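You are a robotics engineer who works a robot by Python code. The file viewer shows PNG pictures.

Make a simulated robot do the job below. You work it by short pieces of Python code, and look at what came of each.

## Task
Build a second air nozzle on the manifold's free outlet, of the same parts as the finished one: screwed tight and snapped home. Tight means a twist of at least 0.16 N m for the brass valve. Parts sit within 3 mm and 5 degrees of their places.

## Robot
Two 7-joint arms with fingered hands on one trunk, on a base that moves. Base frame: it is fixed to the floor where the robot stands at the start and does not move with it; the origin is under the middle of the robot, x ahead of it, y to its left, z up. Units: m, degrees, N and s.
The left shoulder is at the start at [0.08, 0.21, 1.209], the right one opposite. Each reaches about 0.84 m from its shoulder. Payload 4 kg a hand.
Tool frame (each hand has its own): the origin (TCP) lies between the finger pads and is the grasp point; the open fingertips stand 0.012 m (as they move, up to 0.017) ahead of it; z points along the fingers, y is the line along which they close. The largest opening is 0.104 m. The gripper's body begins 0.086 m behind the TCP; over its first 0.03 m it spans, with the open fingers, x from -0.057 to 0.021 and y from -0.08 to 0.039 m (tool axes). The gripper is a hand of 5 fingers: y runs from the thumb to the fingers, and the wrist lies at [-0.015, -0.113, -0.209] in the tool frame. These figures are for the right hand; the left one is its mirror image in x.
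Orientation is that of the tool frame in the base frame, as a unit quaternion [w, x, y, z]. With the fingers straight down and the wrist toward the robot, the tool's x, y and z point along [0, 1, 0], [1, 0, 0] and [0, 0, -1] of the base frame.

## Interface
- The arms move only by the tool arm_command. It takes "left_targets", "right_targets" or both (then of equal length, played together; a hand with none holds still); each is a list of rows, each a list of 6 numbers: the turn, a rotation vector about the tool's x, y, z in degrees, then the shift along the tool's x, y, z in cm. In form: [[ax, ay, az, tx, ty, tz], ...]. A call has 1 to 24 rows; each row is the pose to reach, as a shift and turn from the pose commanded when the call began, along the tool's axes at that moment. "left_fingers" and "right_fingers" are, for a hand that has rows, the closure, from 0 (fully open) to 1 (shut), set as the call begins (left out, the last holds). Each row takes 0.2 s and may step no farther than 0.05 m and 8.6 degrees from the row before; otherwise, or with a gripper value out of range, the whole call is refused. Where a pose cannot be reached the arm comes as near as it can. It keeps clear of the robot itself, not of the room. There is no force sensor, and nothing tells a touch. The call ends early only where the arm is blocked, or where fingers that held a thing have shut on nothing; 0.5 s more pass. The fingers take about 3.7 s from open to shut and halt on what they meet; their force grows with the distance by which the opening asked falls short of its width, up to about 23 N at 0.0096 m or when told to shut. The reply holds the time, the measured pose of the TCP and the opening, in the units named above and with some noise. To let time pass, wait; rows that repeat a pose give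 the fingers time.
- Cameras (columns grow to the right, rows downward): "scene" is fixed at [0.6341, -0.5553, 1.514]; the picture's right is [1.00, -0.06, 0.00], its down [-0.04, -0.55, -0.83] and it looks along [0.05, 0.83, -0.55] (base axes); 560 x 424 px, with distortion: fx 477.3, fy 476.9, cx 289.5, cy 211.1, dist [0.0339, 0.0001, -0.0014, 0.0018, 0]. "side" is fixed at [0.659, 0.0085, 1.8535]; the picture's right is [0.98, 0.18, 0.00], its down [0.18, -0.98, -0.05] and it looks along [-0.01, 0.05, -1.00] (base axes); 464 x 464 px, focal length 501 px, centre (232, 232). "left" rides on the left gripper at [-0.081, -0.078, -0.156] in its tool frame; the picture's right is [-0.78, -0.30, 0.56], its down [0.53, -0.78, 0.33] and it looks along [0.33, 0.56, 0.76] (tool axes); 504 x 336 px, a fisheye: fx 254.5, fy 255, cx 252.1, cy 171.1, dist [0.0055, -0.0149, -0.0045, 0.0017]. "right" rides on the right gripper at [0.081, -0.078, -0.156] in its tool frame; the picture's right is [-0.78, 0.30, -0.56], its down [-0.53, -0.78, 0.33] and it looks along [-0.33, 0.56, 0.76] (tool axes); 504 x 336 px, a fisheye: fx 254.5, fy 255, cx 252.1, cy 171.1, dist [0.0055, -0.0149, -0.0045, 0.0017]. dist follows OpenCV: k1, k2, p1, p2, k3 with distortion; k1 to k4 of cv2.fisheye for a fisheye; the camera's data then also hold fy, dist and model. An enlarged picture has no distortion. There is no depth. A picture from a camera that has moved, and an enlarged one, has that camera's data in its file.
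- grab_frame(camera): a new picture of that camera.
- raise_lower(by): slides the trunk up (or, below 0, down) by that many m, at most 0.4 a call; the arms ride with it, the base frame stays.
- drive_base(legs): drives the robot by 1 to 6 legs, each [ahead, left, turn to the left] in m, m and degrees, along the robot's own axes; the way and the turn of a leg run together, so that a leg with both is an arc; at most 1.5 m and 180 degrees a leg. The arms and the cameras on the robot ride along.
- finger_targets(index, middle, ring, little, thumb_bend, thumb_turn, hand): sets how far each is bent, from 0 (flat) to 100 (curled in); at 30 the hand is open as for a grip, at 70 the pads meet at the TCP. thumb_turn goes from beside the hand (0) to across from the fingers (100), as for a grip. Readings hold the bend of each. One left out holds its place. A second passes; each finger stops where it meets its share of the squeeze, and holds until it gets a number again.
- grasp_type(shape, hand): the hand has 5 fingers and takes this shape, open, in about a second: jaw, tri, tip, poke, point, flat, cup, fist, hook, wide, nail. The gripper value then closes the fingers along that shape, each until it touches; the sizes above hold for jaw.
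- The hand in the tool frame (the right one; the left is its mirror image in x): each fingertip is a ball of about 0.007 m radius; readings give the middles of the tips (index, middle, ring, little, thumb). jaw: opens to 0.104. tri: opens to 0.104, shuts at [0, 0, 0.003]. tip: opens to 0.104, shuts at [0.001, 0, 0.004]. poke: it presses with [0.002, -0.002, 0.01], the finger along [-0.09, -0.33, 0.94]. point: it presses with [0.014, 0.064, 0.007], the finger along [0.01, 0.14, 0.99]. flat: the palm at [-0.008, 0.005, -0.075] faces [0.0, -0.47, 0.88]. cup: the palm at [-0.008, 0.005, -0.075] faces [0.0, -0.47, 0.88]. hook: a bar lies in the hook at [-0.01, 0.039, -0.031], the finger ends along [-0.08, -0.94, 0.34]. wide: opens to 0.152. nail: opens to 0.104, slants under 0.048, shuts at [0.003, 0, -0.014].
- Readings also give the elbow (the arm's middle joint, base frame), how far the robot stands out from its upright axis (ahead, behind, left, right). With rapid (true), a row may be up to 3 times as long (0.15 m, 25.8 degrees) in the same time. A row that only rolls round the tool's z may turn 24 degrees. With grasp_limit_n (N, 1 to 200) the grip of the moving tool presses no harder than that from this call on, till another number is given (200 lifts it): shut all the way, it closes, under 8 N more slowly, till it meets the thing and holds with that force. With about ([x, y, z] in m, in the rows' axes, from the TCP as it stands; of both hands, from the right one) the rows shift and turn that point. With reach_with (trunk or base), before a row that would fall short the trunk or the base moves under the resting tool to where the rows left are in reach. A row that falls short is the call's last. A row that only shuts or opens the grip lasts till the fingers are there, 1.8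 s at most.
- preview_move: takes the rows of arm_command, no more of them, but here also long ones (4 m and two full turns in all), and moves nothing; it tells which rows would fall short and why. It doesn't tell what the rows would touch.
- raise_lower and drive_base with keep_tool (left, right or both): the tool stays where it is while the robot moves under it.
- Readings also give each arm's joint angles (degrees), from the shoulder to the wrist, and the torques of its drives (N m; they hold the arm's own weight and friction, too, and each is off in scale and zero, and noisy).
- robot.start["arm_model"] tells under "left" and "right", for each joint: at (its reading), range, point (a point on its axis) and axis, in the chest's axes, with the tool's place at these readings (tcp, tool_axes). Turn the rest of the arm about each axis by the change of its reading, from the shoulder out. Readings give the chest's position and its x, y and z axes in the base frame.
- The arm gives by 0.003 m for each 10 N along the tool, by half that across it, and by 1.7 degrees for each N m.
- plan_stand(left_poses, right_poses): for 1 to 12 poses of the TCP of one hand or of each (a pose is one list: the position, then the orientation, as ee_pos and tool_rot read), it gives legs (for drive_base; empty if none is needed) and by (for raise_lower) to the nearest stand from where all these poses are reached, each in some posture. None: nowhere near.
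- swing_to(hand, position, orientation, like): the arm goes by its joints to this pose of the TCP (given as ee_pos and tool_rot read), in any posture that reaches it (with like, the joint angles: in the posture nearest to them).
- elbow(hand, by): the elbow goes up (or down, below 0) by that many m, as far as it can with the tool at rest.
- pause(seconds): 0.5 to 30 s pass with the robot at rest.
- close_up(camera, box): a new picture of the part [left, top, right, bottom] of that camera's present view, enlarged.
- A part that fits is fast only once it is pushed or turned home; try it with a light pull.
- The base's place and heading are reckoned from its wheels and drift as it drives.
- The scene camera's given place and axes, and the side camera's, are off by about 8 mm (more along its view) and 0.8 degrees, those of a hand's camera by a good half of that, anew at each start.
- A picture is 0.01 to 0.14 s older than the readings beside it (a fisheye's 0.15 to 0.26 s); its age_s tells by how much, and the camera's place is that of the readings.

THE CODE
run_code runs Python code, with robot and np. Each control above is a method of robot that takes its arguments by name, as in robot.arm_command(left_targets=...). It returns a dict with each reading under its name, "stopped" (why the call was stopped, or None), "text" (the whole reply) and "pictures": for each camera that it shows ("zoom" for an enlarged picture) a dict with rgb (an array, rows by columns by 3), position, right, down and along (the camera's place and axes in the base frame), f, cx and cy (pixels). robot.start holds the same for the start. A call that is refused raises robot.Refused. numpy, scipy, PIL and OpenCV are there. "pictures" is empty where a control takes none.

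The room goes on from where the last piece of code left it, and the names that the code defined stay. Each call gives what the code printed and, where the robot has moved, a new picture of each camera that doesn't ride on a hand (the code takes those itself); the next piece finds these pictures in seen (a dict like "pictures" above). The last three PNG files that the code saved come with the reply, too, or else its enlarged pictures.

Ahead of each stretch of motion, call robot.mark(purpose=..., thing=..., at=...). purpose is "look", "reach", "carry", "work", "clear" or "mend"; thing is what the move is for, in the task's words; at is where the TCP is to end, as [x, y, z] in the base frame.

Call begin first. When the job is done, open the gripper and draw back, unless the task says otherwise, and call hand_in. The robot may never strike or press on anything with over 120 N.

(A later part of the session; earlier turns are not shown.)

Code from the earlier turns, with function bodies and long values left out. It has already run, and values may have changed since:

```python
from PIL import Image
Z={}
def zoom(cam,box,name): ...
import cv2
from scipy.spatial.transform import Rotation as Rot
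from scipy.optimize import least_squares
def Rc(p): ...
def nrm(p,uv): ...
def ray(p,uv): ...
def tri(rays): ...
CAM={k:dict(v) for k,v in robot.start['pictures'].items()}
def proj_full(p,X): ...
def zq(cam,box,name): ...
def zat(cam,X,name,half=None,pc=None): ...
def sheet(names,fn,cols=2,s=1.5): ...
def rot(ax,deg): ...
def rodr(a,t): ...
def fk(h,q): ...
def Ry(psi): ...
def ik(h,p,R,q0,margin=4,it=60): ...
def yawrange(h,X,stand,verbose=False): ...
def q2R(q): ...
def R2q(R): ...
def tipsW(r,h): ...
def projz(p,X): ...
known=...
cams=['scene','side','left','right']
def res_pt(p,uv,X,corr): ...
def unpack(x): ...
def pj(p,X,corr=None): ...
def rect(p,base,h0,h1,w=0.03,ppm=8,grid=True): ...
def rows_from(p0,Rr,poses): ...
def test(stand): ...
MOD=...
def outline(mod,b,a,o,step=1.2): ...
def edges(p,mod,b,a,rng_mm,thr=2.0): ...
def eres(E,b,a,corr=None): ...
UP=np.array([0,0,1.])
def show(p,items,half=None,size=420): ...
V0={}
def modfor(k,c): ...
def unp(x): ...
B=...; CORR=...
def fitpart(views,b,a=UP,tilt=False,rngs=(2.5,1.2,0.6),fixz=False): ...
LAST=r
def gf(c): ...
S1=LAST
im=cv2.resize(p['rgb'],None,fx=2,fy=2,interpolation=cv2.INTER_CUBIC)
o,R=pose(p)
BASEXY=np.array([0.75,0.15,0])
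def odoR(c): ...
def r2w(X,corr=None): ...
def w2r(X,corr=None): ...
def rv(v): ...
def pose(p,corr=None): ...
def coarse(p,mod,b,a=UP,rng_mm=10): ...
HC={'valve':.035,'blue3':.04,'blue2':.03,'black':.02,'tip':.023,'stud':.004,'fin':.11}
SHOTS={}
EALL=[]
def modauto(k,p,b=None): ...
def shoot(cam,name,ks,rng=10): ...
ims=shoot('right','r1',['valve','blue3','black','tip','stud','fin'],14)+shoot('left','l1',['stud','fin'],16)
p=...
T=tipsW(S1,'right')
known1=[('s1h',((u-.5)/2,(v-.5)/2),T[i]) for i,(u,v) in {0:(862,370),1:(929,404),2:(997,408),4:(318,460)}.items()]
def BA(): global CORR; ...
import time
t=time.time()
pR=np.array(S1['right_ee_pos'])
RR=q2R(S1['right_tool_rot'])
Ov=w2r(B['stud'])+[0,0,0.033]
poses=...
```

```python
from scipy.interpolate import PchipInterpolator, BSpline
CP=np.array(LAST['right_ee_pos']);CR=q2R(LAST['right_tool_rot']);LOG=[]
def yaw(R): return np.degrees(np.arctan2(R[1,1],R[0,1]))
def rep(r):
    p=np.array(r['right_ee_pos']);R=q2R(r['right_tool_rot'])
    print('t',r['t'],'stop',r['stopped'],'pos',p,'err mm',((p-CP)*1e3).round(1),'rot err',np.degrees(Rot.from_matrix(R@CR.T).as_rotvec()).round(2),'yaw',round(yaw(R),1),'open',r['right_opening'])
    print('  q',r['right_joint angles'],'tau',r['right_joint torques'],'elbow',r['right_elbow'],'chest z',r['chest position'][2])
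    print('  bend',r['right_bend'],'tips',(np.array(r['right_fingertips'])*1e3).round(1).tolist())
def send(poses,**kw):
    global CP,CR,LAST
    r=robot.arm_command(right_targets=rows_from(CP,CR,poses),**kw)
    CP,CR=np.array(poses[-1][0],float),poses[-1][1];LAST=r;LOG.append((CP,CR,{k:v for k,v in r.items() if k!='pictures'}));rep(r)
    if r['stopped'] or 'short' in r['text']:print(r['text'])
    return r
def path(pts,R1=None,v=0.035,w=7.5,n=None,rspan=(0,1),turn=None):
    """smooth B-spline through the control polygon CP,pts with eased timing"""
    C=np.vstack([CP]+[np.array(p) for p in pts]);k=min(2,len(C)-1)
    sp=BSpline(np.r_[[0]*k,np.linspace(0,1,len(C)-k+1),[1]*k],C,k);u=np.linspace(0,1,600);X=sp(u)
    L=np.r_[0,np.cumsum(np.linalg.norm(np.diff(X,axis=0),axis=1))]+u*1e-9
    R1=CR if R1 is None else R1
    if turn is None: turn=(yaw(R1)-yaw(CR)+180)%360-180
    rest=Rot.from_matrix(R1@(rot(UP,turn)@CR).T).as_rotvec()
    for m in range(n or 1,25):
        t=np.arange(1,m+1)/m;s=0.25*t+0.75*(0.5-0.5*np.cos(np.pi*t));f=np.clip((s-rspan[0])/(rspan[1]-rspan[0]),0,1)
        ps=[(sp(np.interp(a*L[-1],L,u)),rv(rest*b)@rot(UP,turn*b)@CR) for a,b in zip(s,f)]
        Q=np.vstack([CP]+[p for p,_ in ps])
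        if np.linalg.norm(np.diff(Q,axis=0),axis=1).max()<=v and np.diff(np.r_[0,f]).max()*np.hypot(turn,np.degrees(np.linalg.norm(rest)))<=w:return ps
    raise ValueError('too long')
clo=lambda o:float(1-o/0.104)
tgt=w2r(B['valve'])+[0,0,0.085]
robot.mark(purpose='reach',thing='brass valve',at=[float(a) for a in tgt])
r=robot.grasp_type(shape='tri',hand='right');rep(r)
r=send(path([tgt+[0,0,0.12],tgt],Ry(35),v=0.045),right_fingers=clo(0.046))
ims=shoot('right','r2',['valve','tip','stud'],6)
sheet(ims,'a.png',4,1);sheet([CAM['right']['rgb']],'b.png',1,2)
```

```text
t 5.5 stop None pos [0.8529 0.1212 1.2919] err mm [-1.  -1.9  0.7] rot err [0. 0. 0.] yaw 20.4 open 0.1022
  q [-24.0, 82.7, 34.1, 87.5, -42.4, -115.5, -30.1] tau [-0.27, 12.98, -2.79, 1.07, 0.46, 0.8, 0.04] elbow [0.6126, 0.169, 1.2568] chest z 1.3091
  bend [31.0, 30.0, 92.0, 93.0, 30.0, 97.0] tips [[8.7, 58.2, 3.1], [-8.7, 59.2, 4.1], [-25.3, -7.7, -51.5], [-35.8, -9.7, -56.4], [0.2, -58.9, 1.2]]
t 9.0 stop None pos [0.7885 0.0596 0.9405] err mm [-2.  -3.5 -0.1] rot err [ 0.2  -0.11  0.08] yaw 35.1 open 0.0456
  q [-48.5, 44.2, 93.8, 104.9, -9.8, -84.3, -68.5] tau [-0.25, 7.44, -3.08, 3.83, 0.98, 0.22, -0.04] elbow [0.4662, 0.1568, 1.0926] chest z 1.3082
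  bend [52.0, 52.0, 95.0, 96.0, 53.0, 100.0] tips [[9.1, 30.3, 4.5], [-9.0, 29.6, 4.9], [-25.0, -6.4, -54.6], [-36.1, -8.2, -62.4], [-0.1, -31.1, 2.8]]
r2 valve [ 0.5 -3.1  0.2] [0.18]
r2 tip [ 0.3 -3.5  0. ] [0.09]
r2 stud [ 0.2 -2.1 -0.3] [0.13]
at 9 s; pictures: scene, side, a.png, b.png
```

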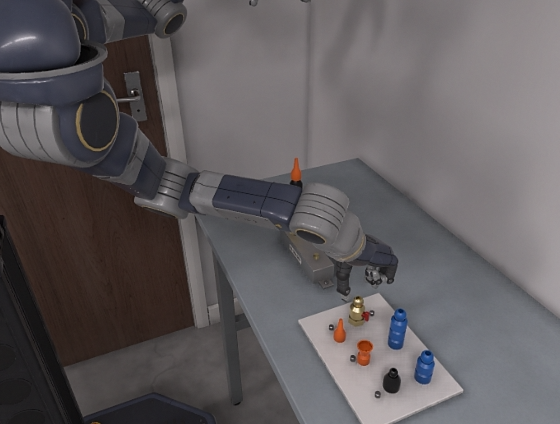

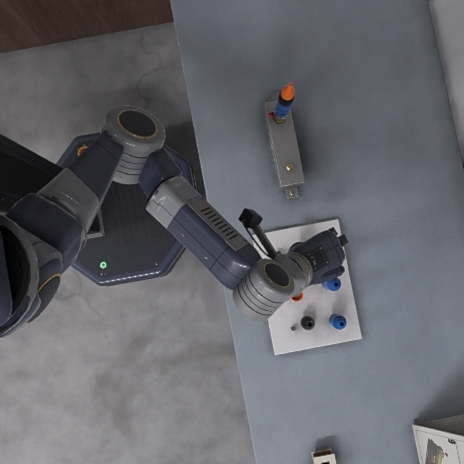

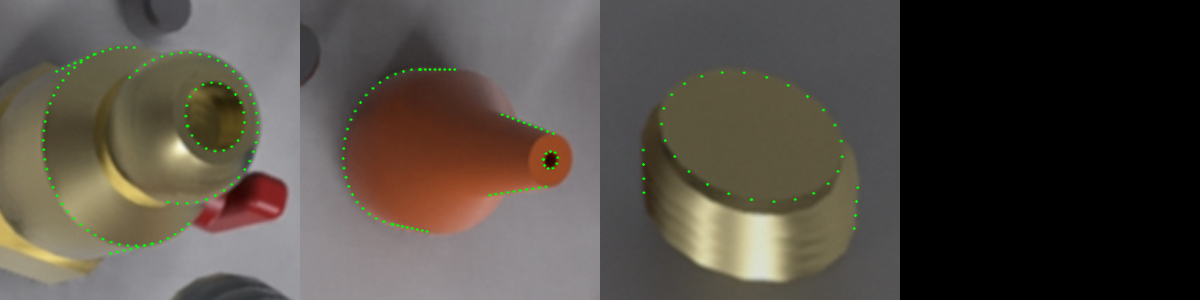

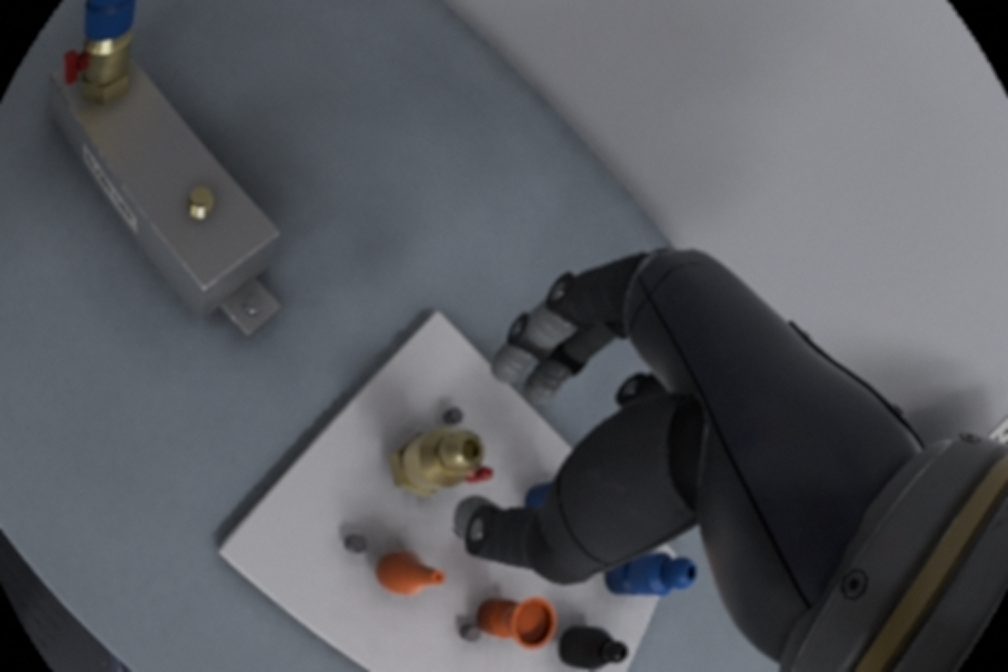

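```python
TR_=[.007,.007,.007,.0065,.008]
def toolW(p=None,R=None):
    return r2w(CP if p is None else p),odoR(CORR['odo'])@(CR if R is None else R)
def drawtips(p,tp,tR,idx=(0,1,4),s=2,r=None):
    r=r or LAST;im=cv2.resize(p['rgb'],None,fx=s,fy=s,interpolation=cv2.INTER_CUBIC);o,R=pose(p)
    for i in idx:
        X=tp+tR@np.array(r['right_fingertips'][i]);uv=pj(p,outline([('ball',0,TR_[i]*1e3,0,360)],X,UP,o,.7)[0])*s+(s-1)/2
        for q in uv:cv2.circle(im,(int(q[0]*4),int(q[1]*4)),3,(0,255,0),-1,cv2.LINE_AA,2)
        print(i,(pj(p,X)[0]*s+(s-1)/2).round(1),'ppm',round(s*p['f']/((X-o)@R[:,2])/1e3,2))
    return im
def fkW(r):
    t,R,_,_=fk('right',r['right_joint angles']);A=np.array(r['chest axes']).T
    return np.array(r['chest position'])+A@t,A@R
print(fkW(S1)[0],S1['right_ee_pos'],fkW(LAST)[0],LAST['right_ee_pos'],CP, LAST['chest position'],LAST['robot x, y, heading'])
tp,tR=toolW()
p,_=zat('scene',tp-[0,0,0.03],'s2h',35);Image.fromarray(drawtips(p,tp,tR)).save('a.png')
p,_=zat('right',np.array(LAST['right_ee_pos'])-[0,0,0.01],'r2h',58);p['ep']=1
Image.fromarray(drawtips(p,*toolW(np.array(LAST['right_ee_pos']),q2R(LAST['right_tool_rot'])))).save('b.png')
Rt=q2R(LAST['right_tool_rot']);print(Rt.T@(p['position']-LAST['right_ee_pos']),Rt.T@Rc(p))
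S2=LAST
```

```text
[0.8505 0.1202 1.2927] [0.8539, 0.1231, 1.2912] [0.7871 0.0593 0.9418] [0.7885, 0.0596, 0.9405] [0.7905 0.0631 0.9406] [0.2638, 0.1257, 1.3082] [0.257, 0.1222, 20.7]
0 [689.3 168.6] ppm 6.7
1 [775.4 237.1] ppm 6.79
4 [436.5 374.1] ppm 7.01
0 [587.9 150.5] ppm 10.1
1 [721.2 250.3] ppm 9.82
4 [461.7 793.5] ppm 12.04
[ 0.0812 -0.0758 -0.1562] [[-0.7768 -0.5339 -0.3339]
 [ 0.2957 -0.7774  0.5552]
 [-0.556   0.3326  0.7618]]
at 9 s; pictures: a.png, b.png
```

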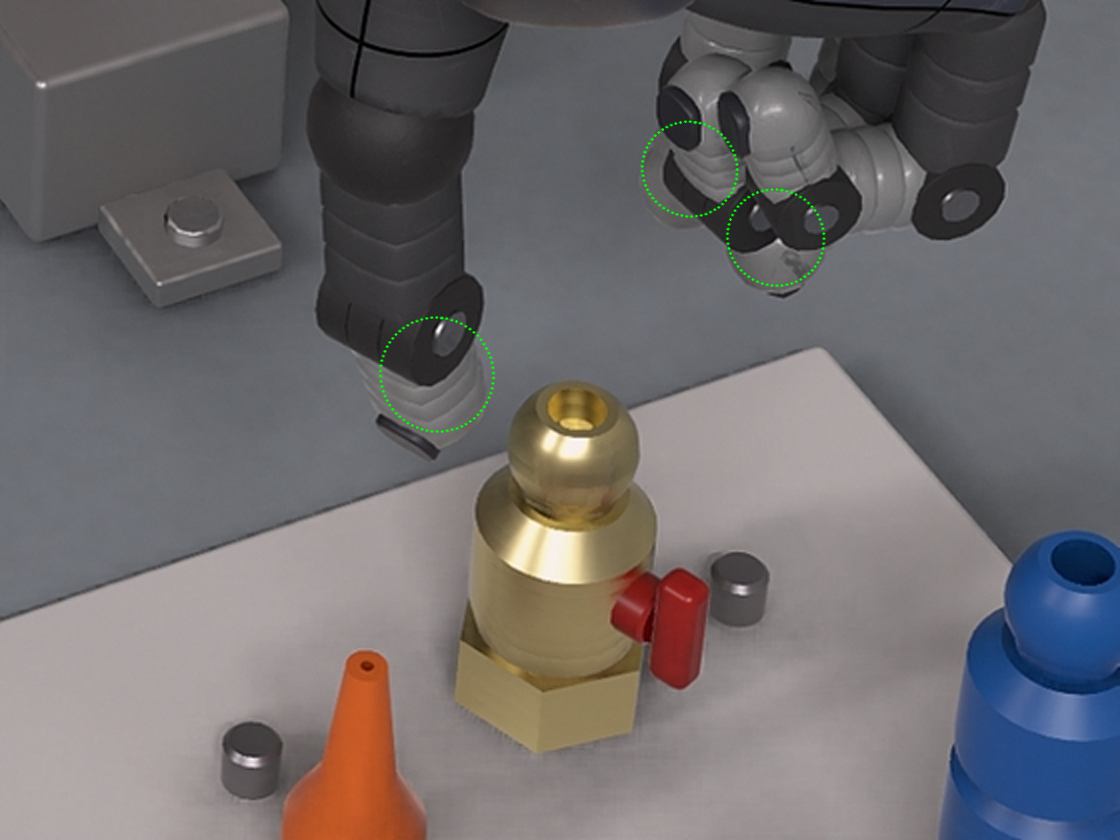

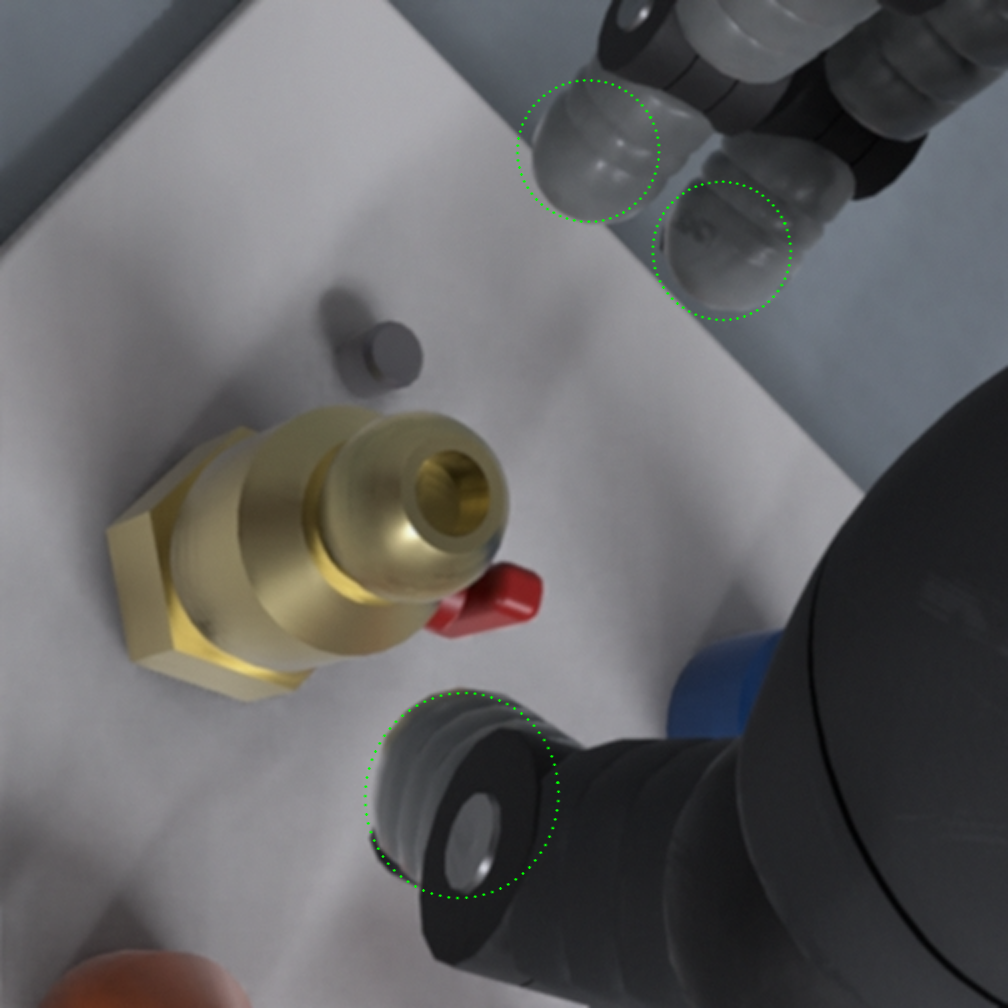

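```python
# fingertip observations: (picture, uv, tip in robot frame, shot, epoch)
FT=[]
for nm,uv,X in known:
    sh='r0' if nm in('srh','right_th','right_ix') else 'l0'
    if Z[nm]['cam'] in('left','right'):Z[nm]['shot']=sh
    FT.append((nm,uv,X,sh,0))
FT+=[(nm,uv,X,'r1',1) for nm,uv,X in known1]
def addft(nm,d,r,sh,s=2):
    T=tipsW(r,'right')
    if Z[nm]['cam']=='right':Z[nm]['shot']=sh;Z[nm]['ep']=1
    for i,(u,v) in d.items():FT.append((nm,((u-(s-1)/2)/s,(v-(s-1)/2)/s),T[i],sh,1))
addft('r2h',{0:(597,155),1:(728,245),4:(465,790)},S2,'r2');addft('s2h',{0:(689,180),1:(775,247),4:(428,388)},S2,'r2')
SP={'l0':V0['valve','left'],'r0':V0['valve','right']}
def shotX(sh,X,corr=None):
    corr=corr or CORR;p=SP.get(sh) or SHOTS[sh][0][1]['p']
    o,R=pose({k:v for k,v in p.items() if k!='shot'},corr);piv=o+R[:,2]*0.19;s=corr[sh]
    X=r2w(X,corr) if p.get('ep') else np.array(X)
    return piv+rv(s[3:])@(X-piv)+s[:3]
def BA(verbose=True):
    global CORR
    sh=list(SHOTS);bk=['valve','blue3','black','tip','blue2','stud','fin'];names=cams+sh;n=6*len(names)
    def unp(x):
        c=dict(CORR);c.update({k:x[6*i:6*i+6] for i,k in enumerate(names)});c['odo']=x[n:n+3]
        return c,{k:np.r_[x[n+5+2*i:n+7+2*i],x[n+(4 if k in('stud','fin') else 3)]] for i,k in enumerate(bk)}
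    x=np.r_[np.concatenate([CORR[c] for c in names]),CORR['odo'],B['blue2'][2],B['stud'][2],np.concatenate([B[k][:2] for k in bk])]
    Es=EALL+[e for s in sh for e in SHOTS[s]]
    def F(x):
        corr,Q=unp(x);r=[]
        for c in cams:
            s=1 if c in('scene','side') else 0.55
            r.append(corr[c]/(s*np.array([.005,.005,.008,.009,.009,.009])))
        for s in sh:r.append(corr[s]/np.array([.0011]*3+[.0017]*3))
        r.append(corr['odo']/0.02)
        for nm,uv,X,s_,ep in FT: r.append(res_pt(Z[nm],uv,shotX(s_,X,corr),corr)/0.0008)
        for k,E in Es:
            e=eres(E,Q[k],UP,corr);r.append(e/(1+(e/0.3)**2)**.25/max(0.25,0.08*np.sqrt(len(e))))
        return np.concatenate(r)
    s=least_squares(F,x,x_scale=0.001,max_nfev=10);c,Q=unp(s.x);CORR=c;B.update(Q)
    for c in names:print(c,(CORR[c][:3]*1000).round(1),np.degrees(CORR[c][3:]).round(2))
    print('odo',CORR['odo'])
    for k in bk:print(k,B[k],w2r(B[k]),[round(float(np.median(np.abs(eres(E,B[k],UP)))),2) for kk,E in Es if kk==k])
    print([round(float(np.linalg.norm(res_pt(Z[nm],uv,shotX(s_,X),CORR)))*1000,1) for nm,uv,X,s_,ep in FT])
BA()
TW=shotX('r2',S2['right_ee_pos']);print('tcp W',TW,'cmd',CP,'W-cmd',TW-CP,'to valve',B['valve']-TW)
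print('r1',shotX('r1',S1['right_ee_pos'])-S1['right_ee_pos'])
```

```text
scene [1.  0.7 3.6] [-0.06 -0.15  0.18]
side [-0.2 -4.9  1.3] [ 0.03 -0.07  0.2 ]
left [-3.4 -2.2 -8. ] [-0.02 -0.2  -0.08]
right [-2.2  0.3  3.3] [ 0.04 -0.14 -0.31]
r1 [ 0.2 -1.1 -0.2] [-0.03 -0.06  0.01]
l1 [-0.4 -0.4  0. ] [-0.01  0.04 -0.02]
l0 [0.8 0.2 1.1] [-0.   -0.02  0.02]
r0 [-0.8 -0.4  0.2] [0.01 0.04 0.03]
r2 [ 0.2  1.5 -1.1] [ 0.02  0.02 -0.01]
odo [ 0.004  -0.0036 -0.0015]
valve [0.7936 0.0582 0.856 ] [0.7897 0.0619 0.856 ] [0.12, 0.18, 0.11, 0.12, 0.11, 0.1]
blue3 [0.8516 0.0008 0.856 ] [0.8478 0.0046 0.856 ] [0.1, 0.08, 0.12, 0.13, 0.22]
black [ 0.8236 -0.0833  0.856 ] [ 0.8199 -0.0796  0.856 ] [0.06, 0.35, 0.1, 0.15, 0.2]
tip [0.757  0.0191 0.856 ] [0.7531 0.0227 0.856 ] [0.15, 0.29, 0.12, 0.11, 0.38, 0.09]
blue2 [ 0.8782 -0.0697  0.856 ] [ 0.8745 -0.0659  0.856 ] [0.13, 0.12, 0.14, 0.14]
stud [0.736  0.2094 0.884 ] [0.7319 0.213  0.884 ] [0.05, 0.2, 0.13, 0.1, 0.11, 0.03]
fin [0.7008 0.3035 0.884 ] [0.6965 0.3071 0.884 ] [0.11, 0.15, 0.08, 0.1, 0.09]
[0.2, 0.8, 1.3, 1.6, 0.4, 1.5, 0.5, 1.4, 1.0, 0.1, 0.5, 0.6, 0.5, 0.5, 0.6, 0.4, 1.0, 1.0, 0.2]
tcp W [0.7926 0.0574 0.9394] cmd [0.7905 0.0631 0.9406] W-cmd [ 0.0021 -0.0057 -0.0011] to valve [ 0.001   0.0008 -0.0834]
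r1 [ 0.0042 -0.0049 -0.0002]
at 9 s; pictures: none, as the robot has not moved
```

```python
CP=TW.copy();CR=odoR(CORR['odo'])@q2R(S2['right_tool_rot'])
def rdW(r): return r2w(r['right_ee_pos']),odoR(CORR['odo'])@q2R(r['right_tool_rot'])
def rep(r):
    p,R=rdW(r)
    print('t',r['t'],'stop',r['stopped'],'cmd',CP,'err mm',((p-CP)*1e3).round(1),'fk err',((r2w(fkW(r)[0])-CP)*1e3).round(1),'rot err',np.degrees(Rot.from_matrix(R@CR.T).as_rotvec()).round(2),'yaw',round(yaw(R),1),'open',r['right_opening'])
    print('  q',r['right_joint angles'],'tau',r['right_joint torques'],'elbow',r['right_elbow'],'chest z',r['chest position'][2])
    print('  bend',r['right_bend'],'tips',(np.array(r['right_fingertips'])[[0,1,4]]*1e3).round(1).tolist())
def mark(purpose,thing,X): robot.mark(purpose=purpose,thing=thing,at=[round(float(a),4) for a in w2r(X)])
g=B['valve']+[0,0,0.030]
mark('reach','brass valve',g)
send(path([g],Ry(35),v=0.02))
send([(CP,CR)],right_fingers=1.0)
def look(name,X,hs=30,hr=50):
    pc=gf('right');pc['ep']=1
    ps,_=zat('scene',X,name+'s',hs)
    o,R=pose(pc);pr,_=zat('right',pc['position']+pc['R']@(R.T@(X-o)),name+'r',hr);pr['ep']=1
    return ps,pr
ps,pr=look('g1',CP)
sheet([ps['rgb'],pr['rgb']],'a.png',2,1.4)
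```

```text
t 10.3 stop None cmd [0.7936 0.0582 0.886 ] err mm [-1.1 -1.8  2.5] fk err [-2.2 -2.6  4.3] rot err [ 0.1  -0.05 -0.01] yaw 35.0 open 0.0456
  q [-51.3, 40.2, 99.8, 98.2, -4.7, -75.9, -70.5] tau [-0.88, 6.94, -2.48, 4.16, 0.98, 0.4, 0.05] elbow [0.4545, 0.1427, 1.0819] chest z 1.3102
  bend [52.0, 52.0, 95.0, 96.0, 53.0, 100.0] tips [[9.1, 30.3, 4.5], [-9.0, 29.6, 4.9], [-0.1, -31.1, 2.8]]
t 12.2 stop None cmd [0.7936 0.0582 0.886 ] err mm [-1.4 -1.9  2.2] fk err [-2.7 -2.7  3.7] rot err [ 0.1  -0.05 -0.01] yaw 35.0 open 0.0204
  q [-51.4, 40.1, 99.9, 98.2, -4.6, -75.9, -70.5] tau [-0.01, 7.04, -3.13, 4.42, 0.88, 0.33, 0.01] elbow [0.4521, 0.1433, 1.0838] chest z 1.3102
  bend [63.0, 63.0, 98.0, 100.0, 62.0, 100.0] tips [[8.9, 15.6, 3.8], [-9.1, 16.4, 3.2], [0.1, -16.9, 2.9]]
at 12 s; pictures: scene, side, a.png
```

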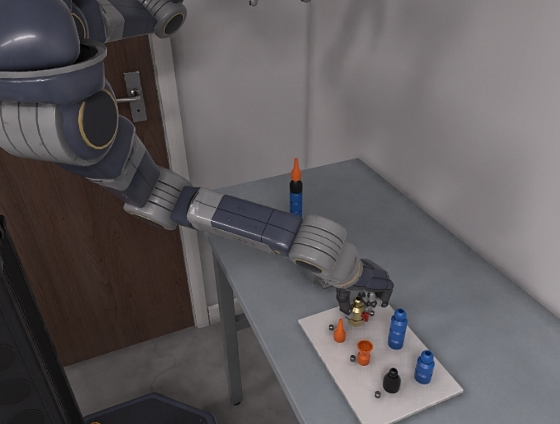

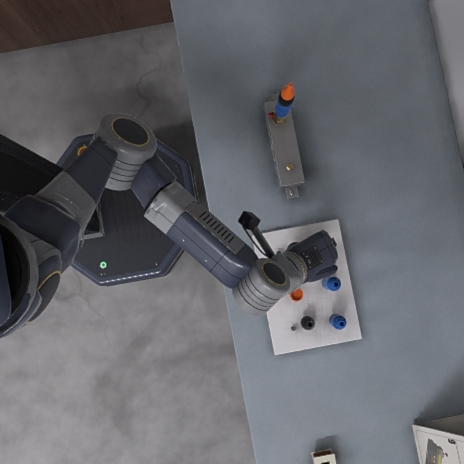

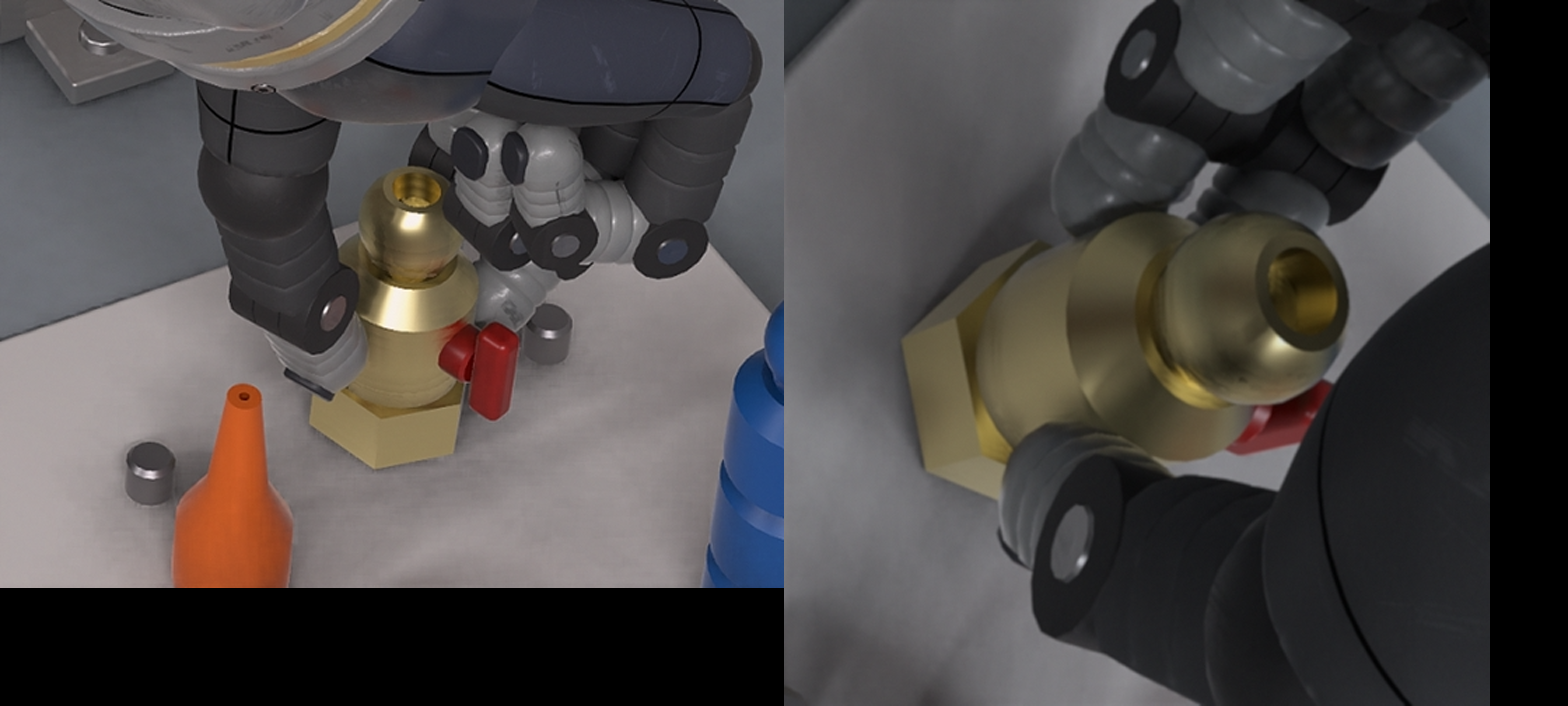

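```python
def tiltdeg(a): return np.degrees(np.array(a[:2])/a[2]).round(2)
def intool(b,a,r=None):
    p,R=rdW(r or LAST);return R.T@(b-p),R.T@a
b,a,e=fitpart([(ps,MOD['valve'])],B['valve'],tilt=False,fixz=True,rngs=(1.5,.7));print('scene',(b-B['valve'])*1e3,e)
b1,a1,e=fitpart([(ps,MOD['valve'])],B['valve'],tilt=True,fixz=True,rngs=(1.5,.7));print('scene',(b1-B['valve'])*1e3,tiltdeg(a1),e)
dl=coarse(pr,MOD['valve'],B['valve'],UP,5)
b2,a2,e=fitpart([(pr,MOD['valve'])],B['valve']+dl,tilt=True,rngs=(1.5,.7,.5));print('hand',(b2-B['valve'])*1e3,tiltdeg(a2),e,intool(b2,a2))
b3,a3,e=fitpart([(pr,MOD['valve'])],B['valve']+dl,tilt=False,rngs=(1.5,.7,.5));print('hand',(b3-B['valve'])*1e3,tiltdeg(a3),e,intool(b3,a3))
sheet([show(ps,[(MOD['valve'],b1,a1)],size=600),show(pr,[(MOD['valve'],b2,a2)],size=600)],'a.png',2,1)
```

```text
scene [-0.1287 -0.5615  0.    ] [0.13]
scene [-0.7785 -0.4293  0.    ] [ 0.84 -0.18] [0.08]
hand [-0.9827 -0.2502  3.0998] [-0.28 -0.19] [0.05] (array([0.001 , 0.0012, 0.0291]), array([ 0.001 , -0.0041, -1.    ]))
hand [-1.1446 -0.3962  3.0247] [0. 0.] [0.07] (array([0.001 , 0.001 , 0.0292]), array([ 0.0009,  0.0018, -1.    ]))
at 12 s; pictures: a.png
```

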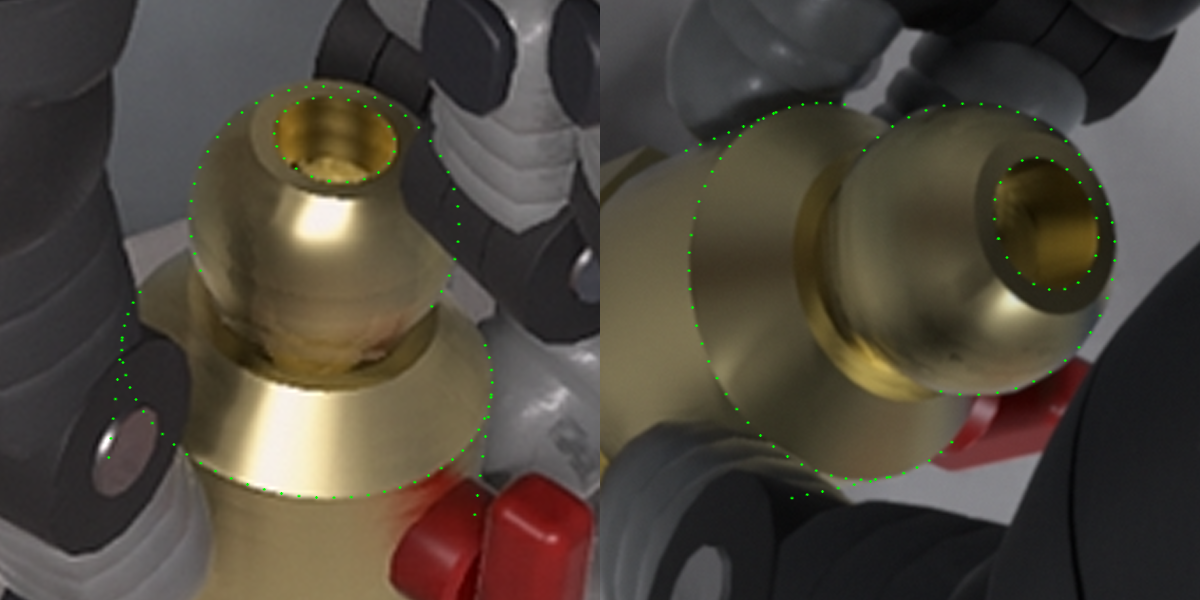

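```python
hov=B['stud']+[0,0,0.0094+0.034+0.029]
ps_=path([CP+[0,0,0.09],hov+[0,0,0.025],hov],None,v=0.04,n=24)
inc=np.array([0,0,0,3,6]+[8.4]*17+[7,4.2]);ang=35+np.cumsum(inc);print(ang[-1])
# straight lift first, then the arc
pre=[CP+[0,0,z] for z in(0.003,0.009,0.017)]
cp0=CP.copy();CP=pre[-1]
C=np.vstack([CP,CP+[0,0,0.07],hov+[0,0,0.02],hov]);sp=BSpline([0,0,0,.5,1,1,1],C,2);u=np.linspace(0,1,500);L=np.r_[0,np.cumsum(np.linalg.norm(np.diff(sp(u),axis=0),axis=1))]
wts=np.array([.8]+[1]*16+[.85,.65,.45,.2]);s_=np.cumsum(wts)/wts.sum();CP=cp0
pts=pre+[sp(np.interp(a*L[-1],L,u)) for a in s_]
poses=[(p,Ry(a)) for p,a in zip(pts,ang)]
print(robot.preview_move(right_targets=rows_from(CP,CR,poses))['text'])
mark('carry','brass valve',hov)
send(poses)
ps,pr=look('h1',CP-[0,0,0.03],35,65)
sheet([ps['rgb'],pr['rgb']],'a.png',2,1.4);sheet([CAM['right']['rgb']],'b.png',1,2)
```

```text
198.00000000000003
every row is in reach
right fingertips at the last pose, as now bent (base frame): [[0.72, 0.199, 0.954], [0.714, 0.216, 0.954], [0.731, 0.239, 1.018], [0.728, 0.249, 1.025], [0.748, 0.218, 0.955]]
t 20.2 stop None cmd [0.736  0.2094 0.9564] err mm [ 0.7 -0.7  1.8] fk err [-0.  -2.3  4. ] rot err [-0.21  0.3   0.15] yaw -161.9 open 0.0187
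  q [6.5, 68.1, -75.5, 43.7, 88.3, -112.7, -138.5] tau [0.15, 15.0, 3.35, 2.11, 0.58, -0.83, 0.02] elbow [0.6832, -0.0009, 1.1906] chest z 1.3104
  bend [63.0, 63.0, 100.0, 100.0, 62.0, 100.0] tips [[8.0, 16.1, 4.1], [-9.1, 16.4, 3.2], [-0.1, -16.8, 1.1]]
at 20 s; pictures: scene, side, a.png, b.png
```

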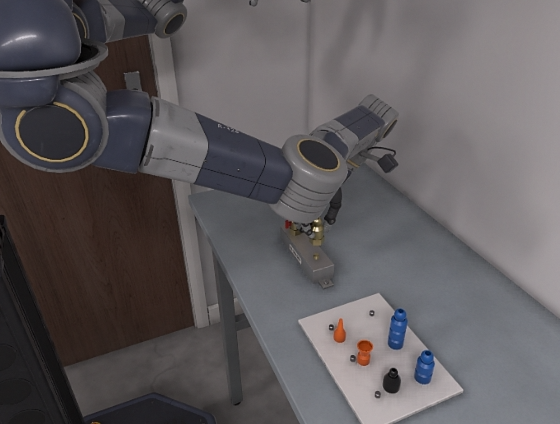

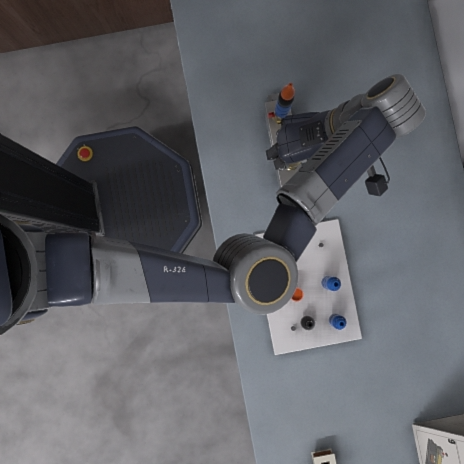

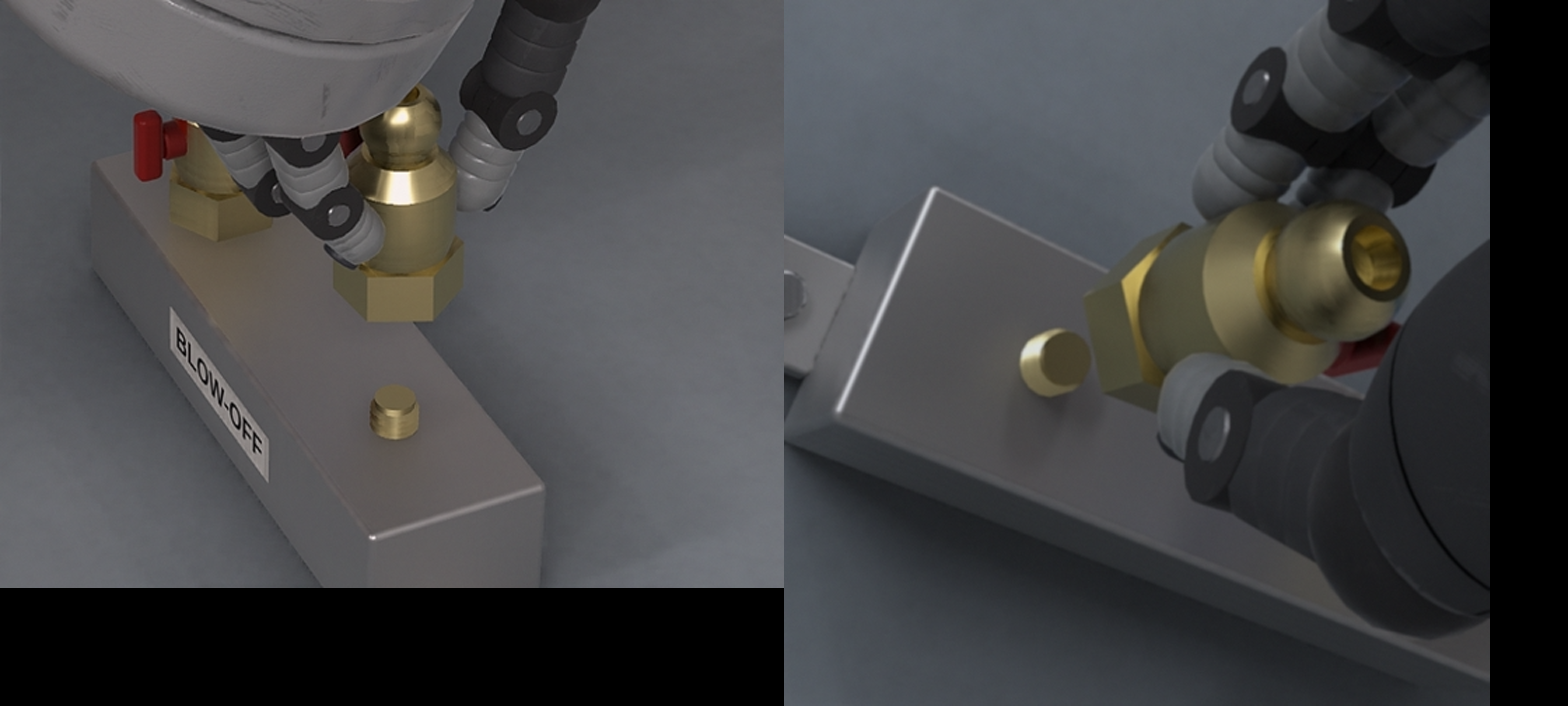

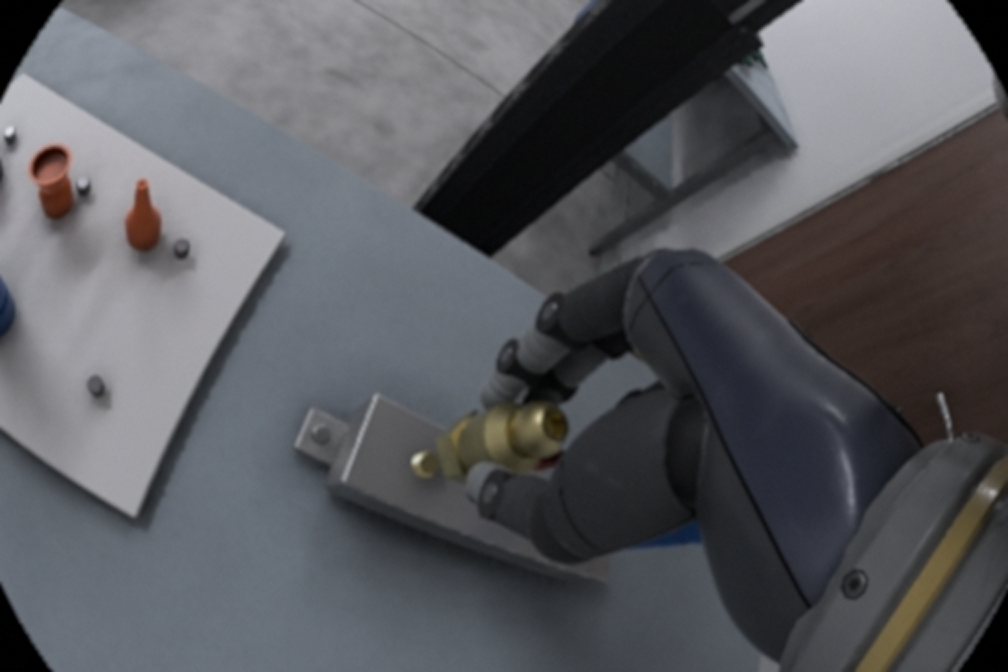

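```python
S3=LAST
ims=shoot('right','r3',['stud','tip'],6)
BA()
pr['shot']='r3'
tp=shotX('r3',S3['right_ee_pos']);print('tcp W',tp,(tp-CP)*1e3)
b0=tp-[0,0,0.029]
dl=coarse(pr,MOD['valve'],b0,UP,5)
b2,a2,e=fitpart([(pr,MOD['valve'])],b0+dl,tilt=True,rngs=(2,1,.5));print('hand',(b2-B['stud'])*1e3,tiltdeg(a2),e)
ms=[('cyl',15,13.4,34,13.4),('arc',34.3,13.4,-110,110),('ball',48.5,9.6,-120,-50),('ball',48.5,9.6,80,120)]
b3,a3,e=fitpart([(pr,MOD['valve']),(ps,ms)],b2,a2,tilt=True,rngs=(2,1,.5));print('both',(b3-B['stud'])*1e3,tiltdeg(a3),e)
Rt=rdW(S3)[1];print('in tool',Rt.T@(b3-tp)*1e3,Rt.T@a3)
sheet([show(ps,[(ms,b3,a3),(MOD['stud'],B['stud'],UP)],size=700),show(pr,[(MOD['valve'],b3,a3),(MOD['stud'],B['stud'],UP)],size=700)],'a.png',2,1)
sheet(ims,'b.png',2,1)
```

```text
r3 stud [ 0.3  1.1 -0.2] [0.22]
r3 tip [ 6.1 -0.5 -5.2] [0.21]
scene [0.9 2.1 2.9] [ 0.07 -0.12  0.16]
side [ 0.  -4.7  0.8] [ 0.06 -0.05  0.2 ]
left [-3.2 -2.3 -7.8] [ 0.02 -0.25 -0.07]
right [-2.1  0.5  3.5] [ 0.13 -0.14 -0.15]
r1 [ 1.  -1.2  0.7] [-0.07 -0.03  0.26]
l1 [-0.2 -1.2  0.2] [-0.01  0.    0.01]
l0 [1.1 0.3 1.5] [ 0.02  0.   -0.01]
r0 [-1.1 -0.5 -0.2] [-0.02  0.06  0.07]
r2 [ 1.4  1.7 -0.4] [-0.02  0.01  0.2 ]
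r3 [-2.1  0.7 -1.8] [-0.14  0.06 -0.49]
odo [ 0.0032 -0.0036 -0.0049]
valve [0.7941 0.0584 0.8563] [0.7913 0.0622 0.8563] [0.11, 0.18, 0.16, 0.1, 0.13, 0.09]
blue3 [0.8521 0.001  0.8563] [0.8496 0.0051 0.8563] [0.11, 0.08, 0.13, 0.14, 0.2]
black [ 0.824  -0.0831  0.8563] [ 0.822  -0.0792  0.8563] [0.09, 0.35, 0.11, 0.16, 0.16]
tip [0.7575 0.0193 0.8563] [0.7549 0.0229 0.8563] [0.27, 0.23, 0.14, 0.12, 0.36, 0.12, 1.11]
blue2 [ 0.8786 -0.0695  0.8563] [ 0.8765 -0.0653  0.8563] [0.13, 0.12, 0.14, 0.13]
stud [0.7363 0.2095 0.8851] [0.7328 0.213  0.8851] [0.05, 0.16, 0.17, 0.2, 0.12, 0.07, 0.74]
fin [0.7011 0.3034 0.8851] [0.6972 0.3068 0.8851] [0.11, 0.15, 0.09, 0.09, 0.1]
[0.5, 0.5, 1.2, 1.7, 0.6, 1.1, 0.7, 1.2, 1.0, 0.2, 0.3, 0.6, 0.4, 0.5, 0.7, 0.6, 1.3, 1.3, 0.2]
tcp W [0.7341 0.2093 0.9563] [-1.8573 -0.1361 -0.0584]
hand [-2.1985  1.8421 43.5466] [ 0.71 -0.41] [0.07]
both [-0.3743  1.16   44.1317] [-0.87  0.09] [0.14, 0.28]
in tool [-0.8046 -2.3056 27.0922] [-0.0043  0.0199 -0.9998]
at 20 s; pictures: a.png, b.png
```

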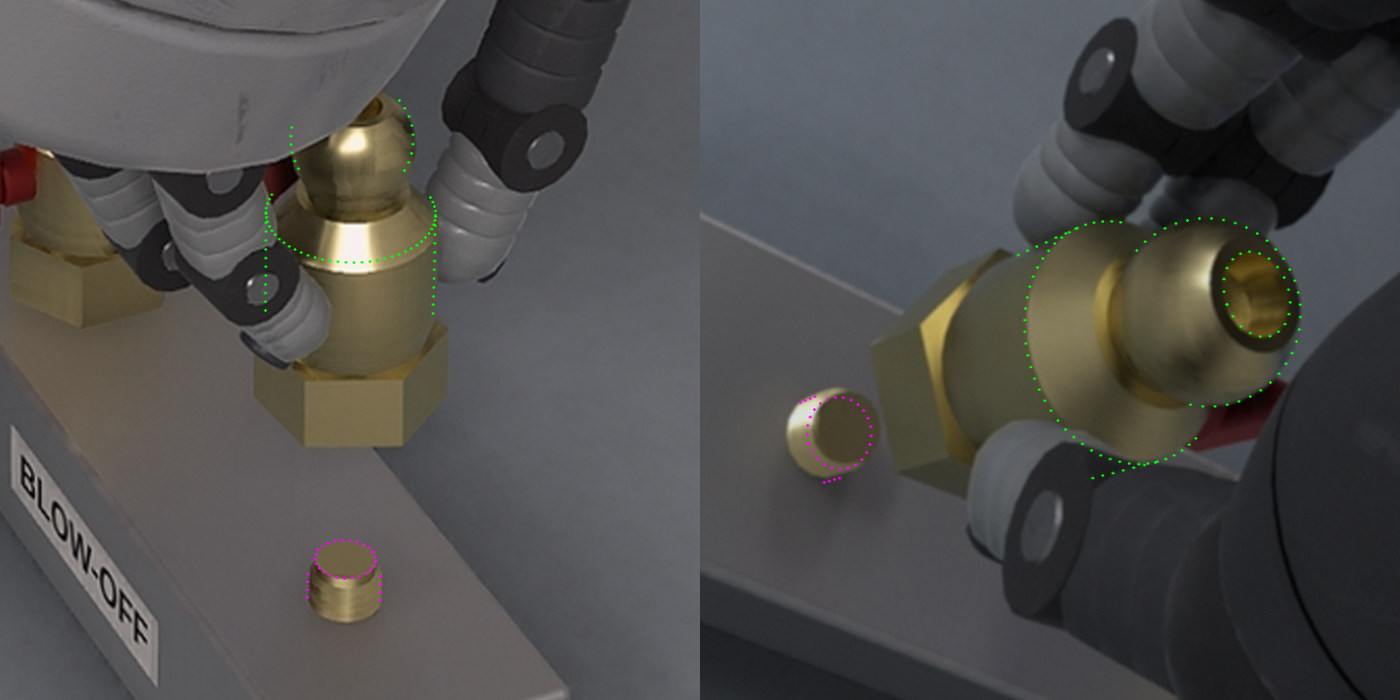

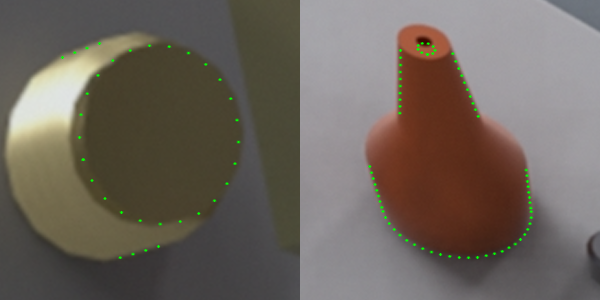

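```python
bad=SHOTS['r3'].pop(1)
BA()
ims=[]
for k in('tip','blue3','black'):
    vs=[(zat(c,B[k]+[0,0,HC[k]],'chk'+k+c)[0],modfor(k,c)) for c in('scene','side')]
    dl=coarse(*vs[1],B[k],UP,10);print(k,dl*1e3,coarse(*vs[0],B[k],UP,10)*1e3)
    b,a,e=fitpart(vs,B[k]+dl*[1,1,0],fixz=True,rngs=(1.5,.7));print(k,(b-B[k])*1e3,e)
    ims+=[show(p,[(m,B[k],UP)],size=350) for p,m in vs]
ims.append(show(bad[1]['p'],[(MOD['tip'],B['tip'],UP)],size=350))
sheet(ims,'a.png',4,1)
```

```text
scene [1.  0.6 3.7] [-0.06 -0.15  0.18]
side [-0.2 -4.9  1.3] [ 0.04 -0.06  0.19]
left [-3.4 -2.2 -7.9] [-0.02 -0.2  -0.08]
right [-2.2  0.3  3.4] [ 0.05 -0.14 -0.3 ]
r1 [ 0.3 -0.9 -0.1] [-0.03 -0.06  0.01]
l1 [-0.3 -0.3  0. ] [-0.    0.04 -0.02]
l0 [0.8 0.2 1.1] [-0.   -0.02  0.02]
r0 [-0.8 -0.4  0.2] [0.01 0.04 0.03]
r2 [ 0.3  1.7 -0.9] [ 0.02  0.02 -0.01]
r3 [-0.4 -0.5 -0.3] [-0.01  0.   -0.  ]
odo [ 0.0039 -0.0039 -0.0014]
valve [0.7937 0.0582 0.8561] [0.7899 0.0622 0.8561] [0.12, 0.18, 0.11, 0.12, 0.11, 0.1]
blue3 [0.8517 0.0009 0.8561] [0.848  0.0049 0.8561] [0.11, 0.08, 0.12, 0.14, 0.22]
black [ 0.8237 -0.0833  0.8561] [ 0.8201 -0.0793  0.8561] [0.06, 0.35, 0.1, 0.15, 0.19]
tip [0.757  0.0191 0.8561] [0.7533 0.023  0.8561] [0.16, 0.29, 0.12, 0.1, 0.39, 0.09]
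blue2 [ 0.8782 -0.0696  0.8561] [ 0.8747 -0.0656  0.8561] [0.13, 0.12, 0.14, 0.14]
stud [0.736  0.2094 0.8841] [0.7321 0.2133 0.8841] [0.04, 0.2, 0.13, 0.1, 0.11, 0.03, 0.23]
fin [0.7008 0.3035 0.8841] [0.6967 0.3073 0.8841] [0.12, 0.15, 0.09, 0.1, 0.09]
[0.2, 0.8, 1.2, 1.6, 0.4, 1.4, 0.5, 1.3, 1.0, 0.1, 0.5, 0.6, 0.5, 0.5, 0.7, 0.5, 1.1, 1.0, 0.2]
tip [ 6.6905 10.4975  0.4905] [ 0. -0. -0.]
tip [ 6.7444 10.6493  0.    ] [0.22, 0.27]
blue3 [ 0. -0. -0.] [ 0. -0. -0.]
blue3 [ 0.1201 -0.02    0.    ] [0.08, 0.14]
black [-0.0689  0.3934  0.0218] [ 0. -0. -0.]
black [0.0962 0.0367 0.    ] [0.05, 0.27]
at 20 s; pictures: a.png
```

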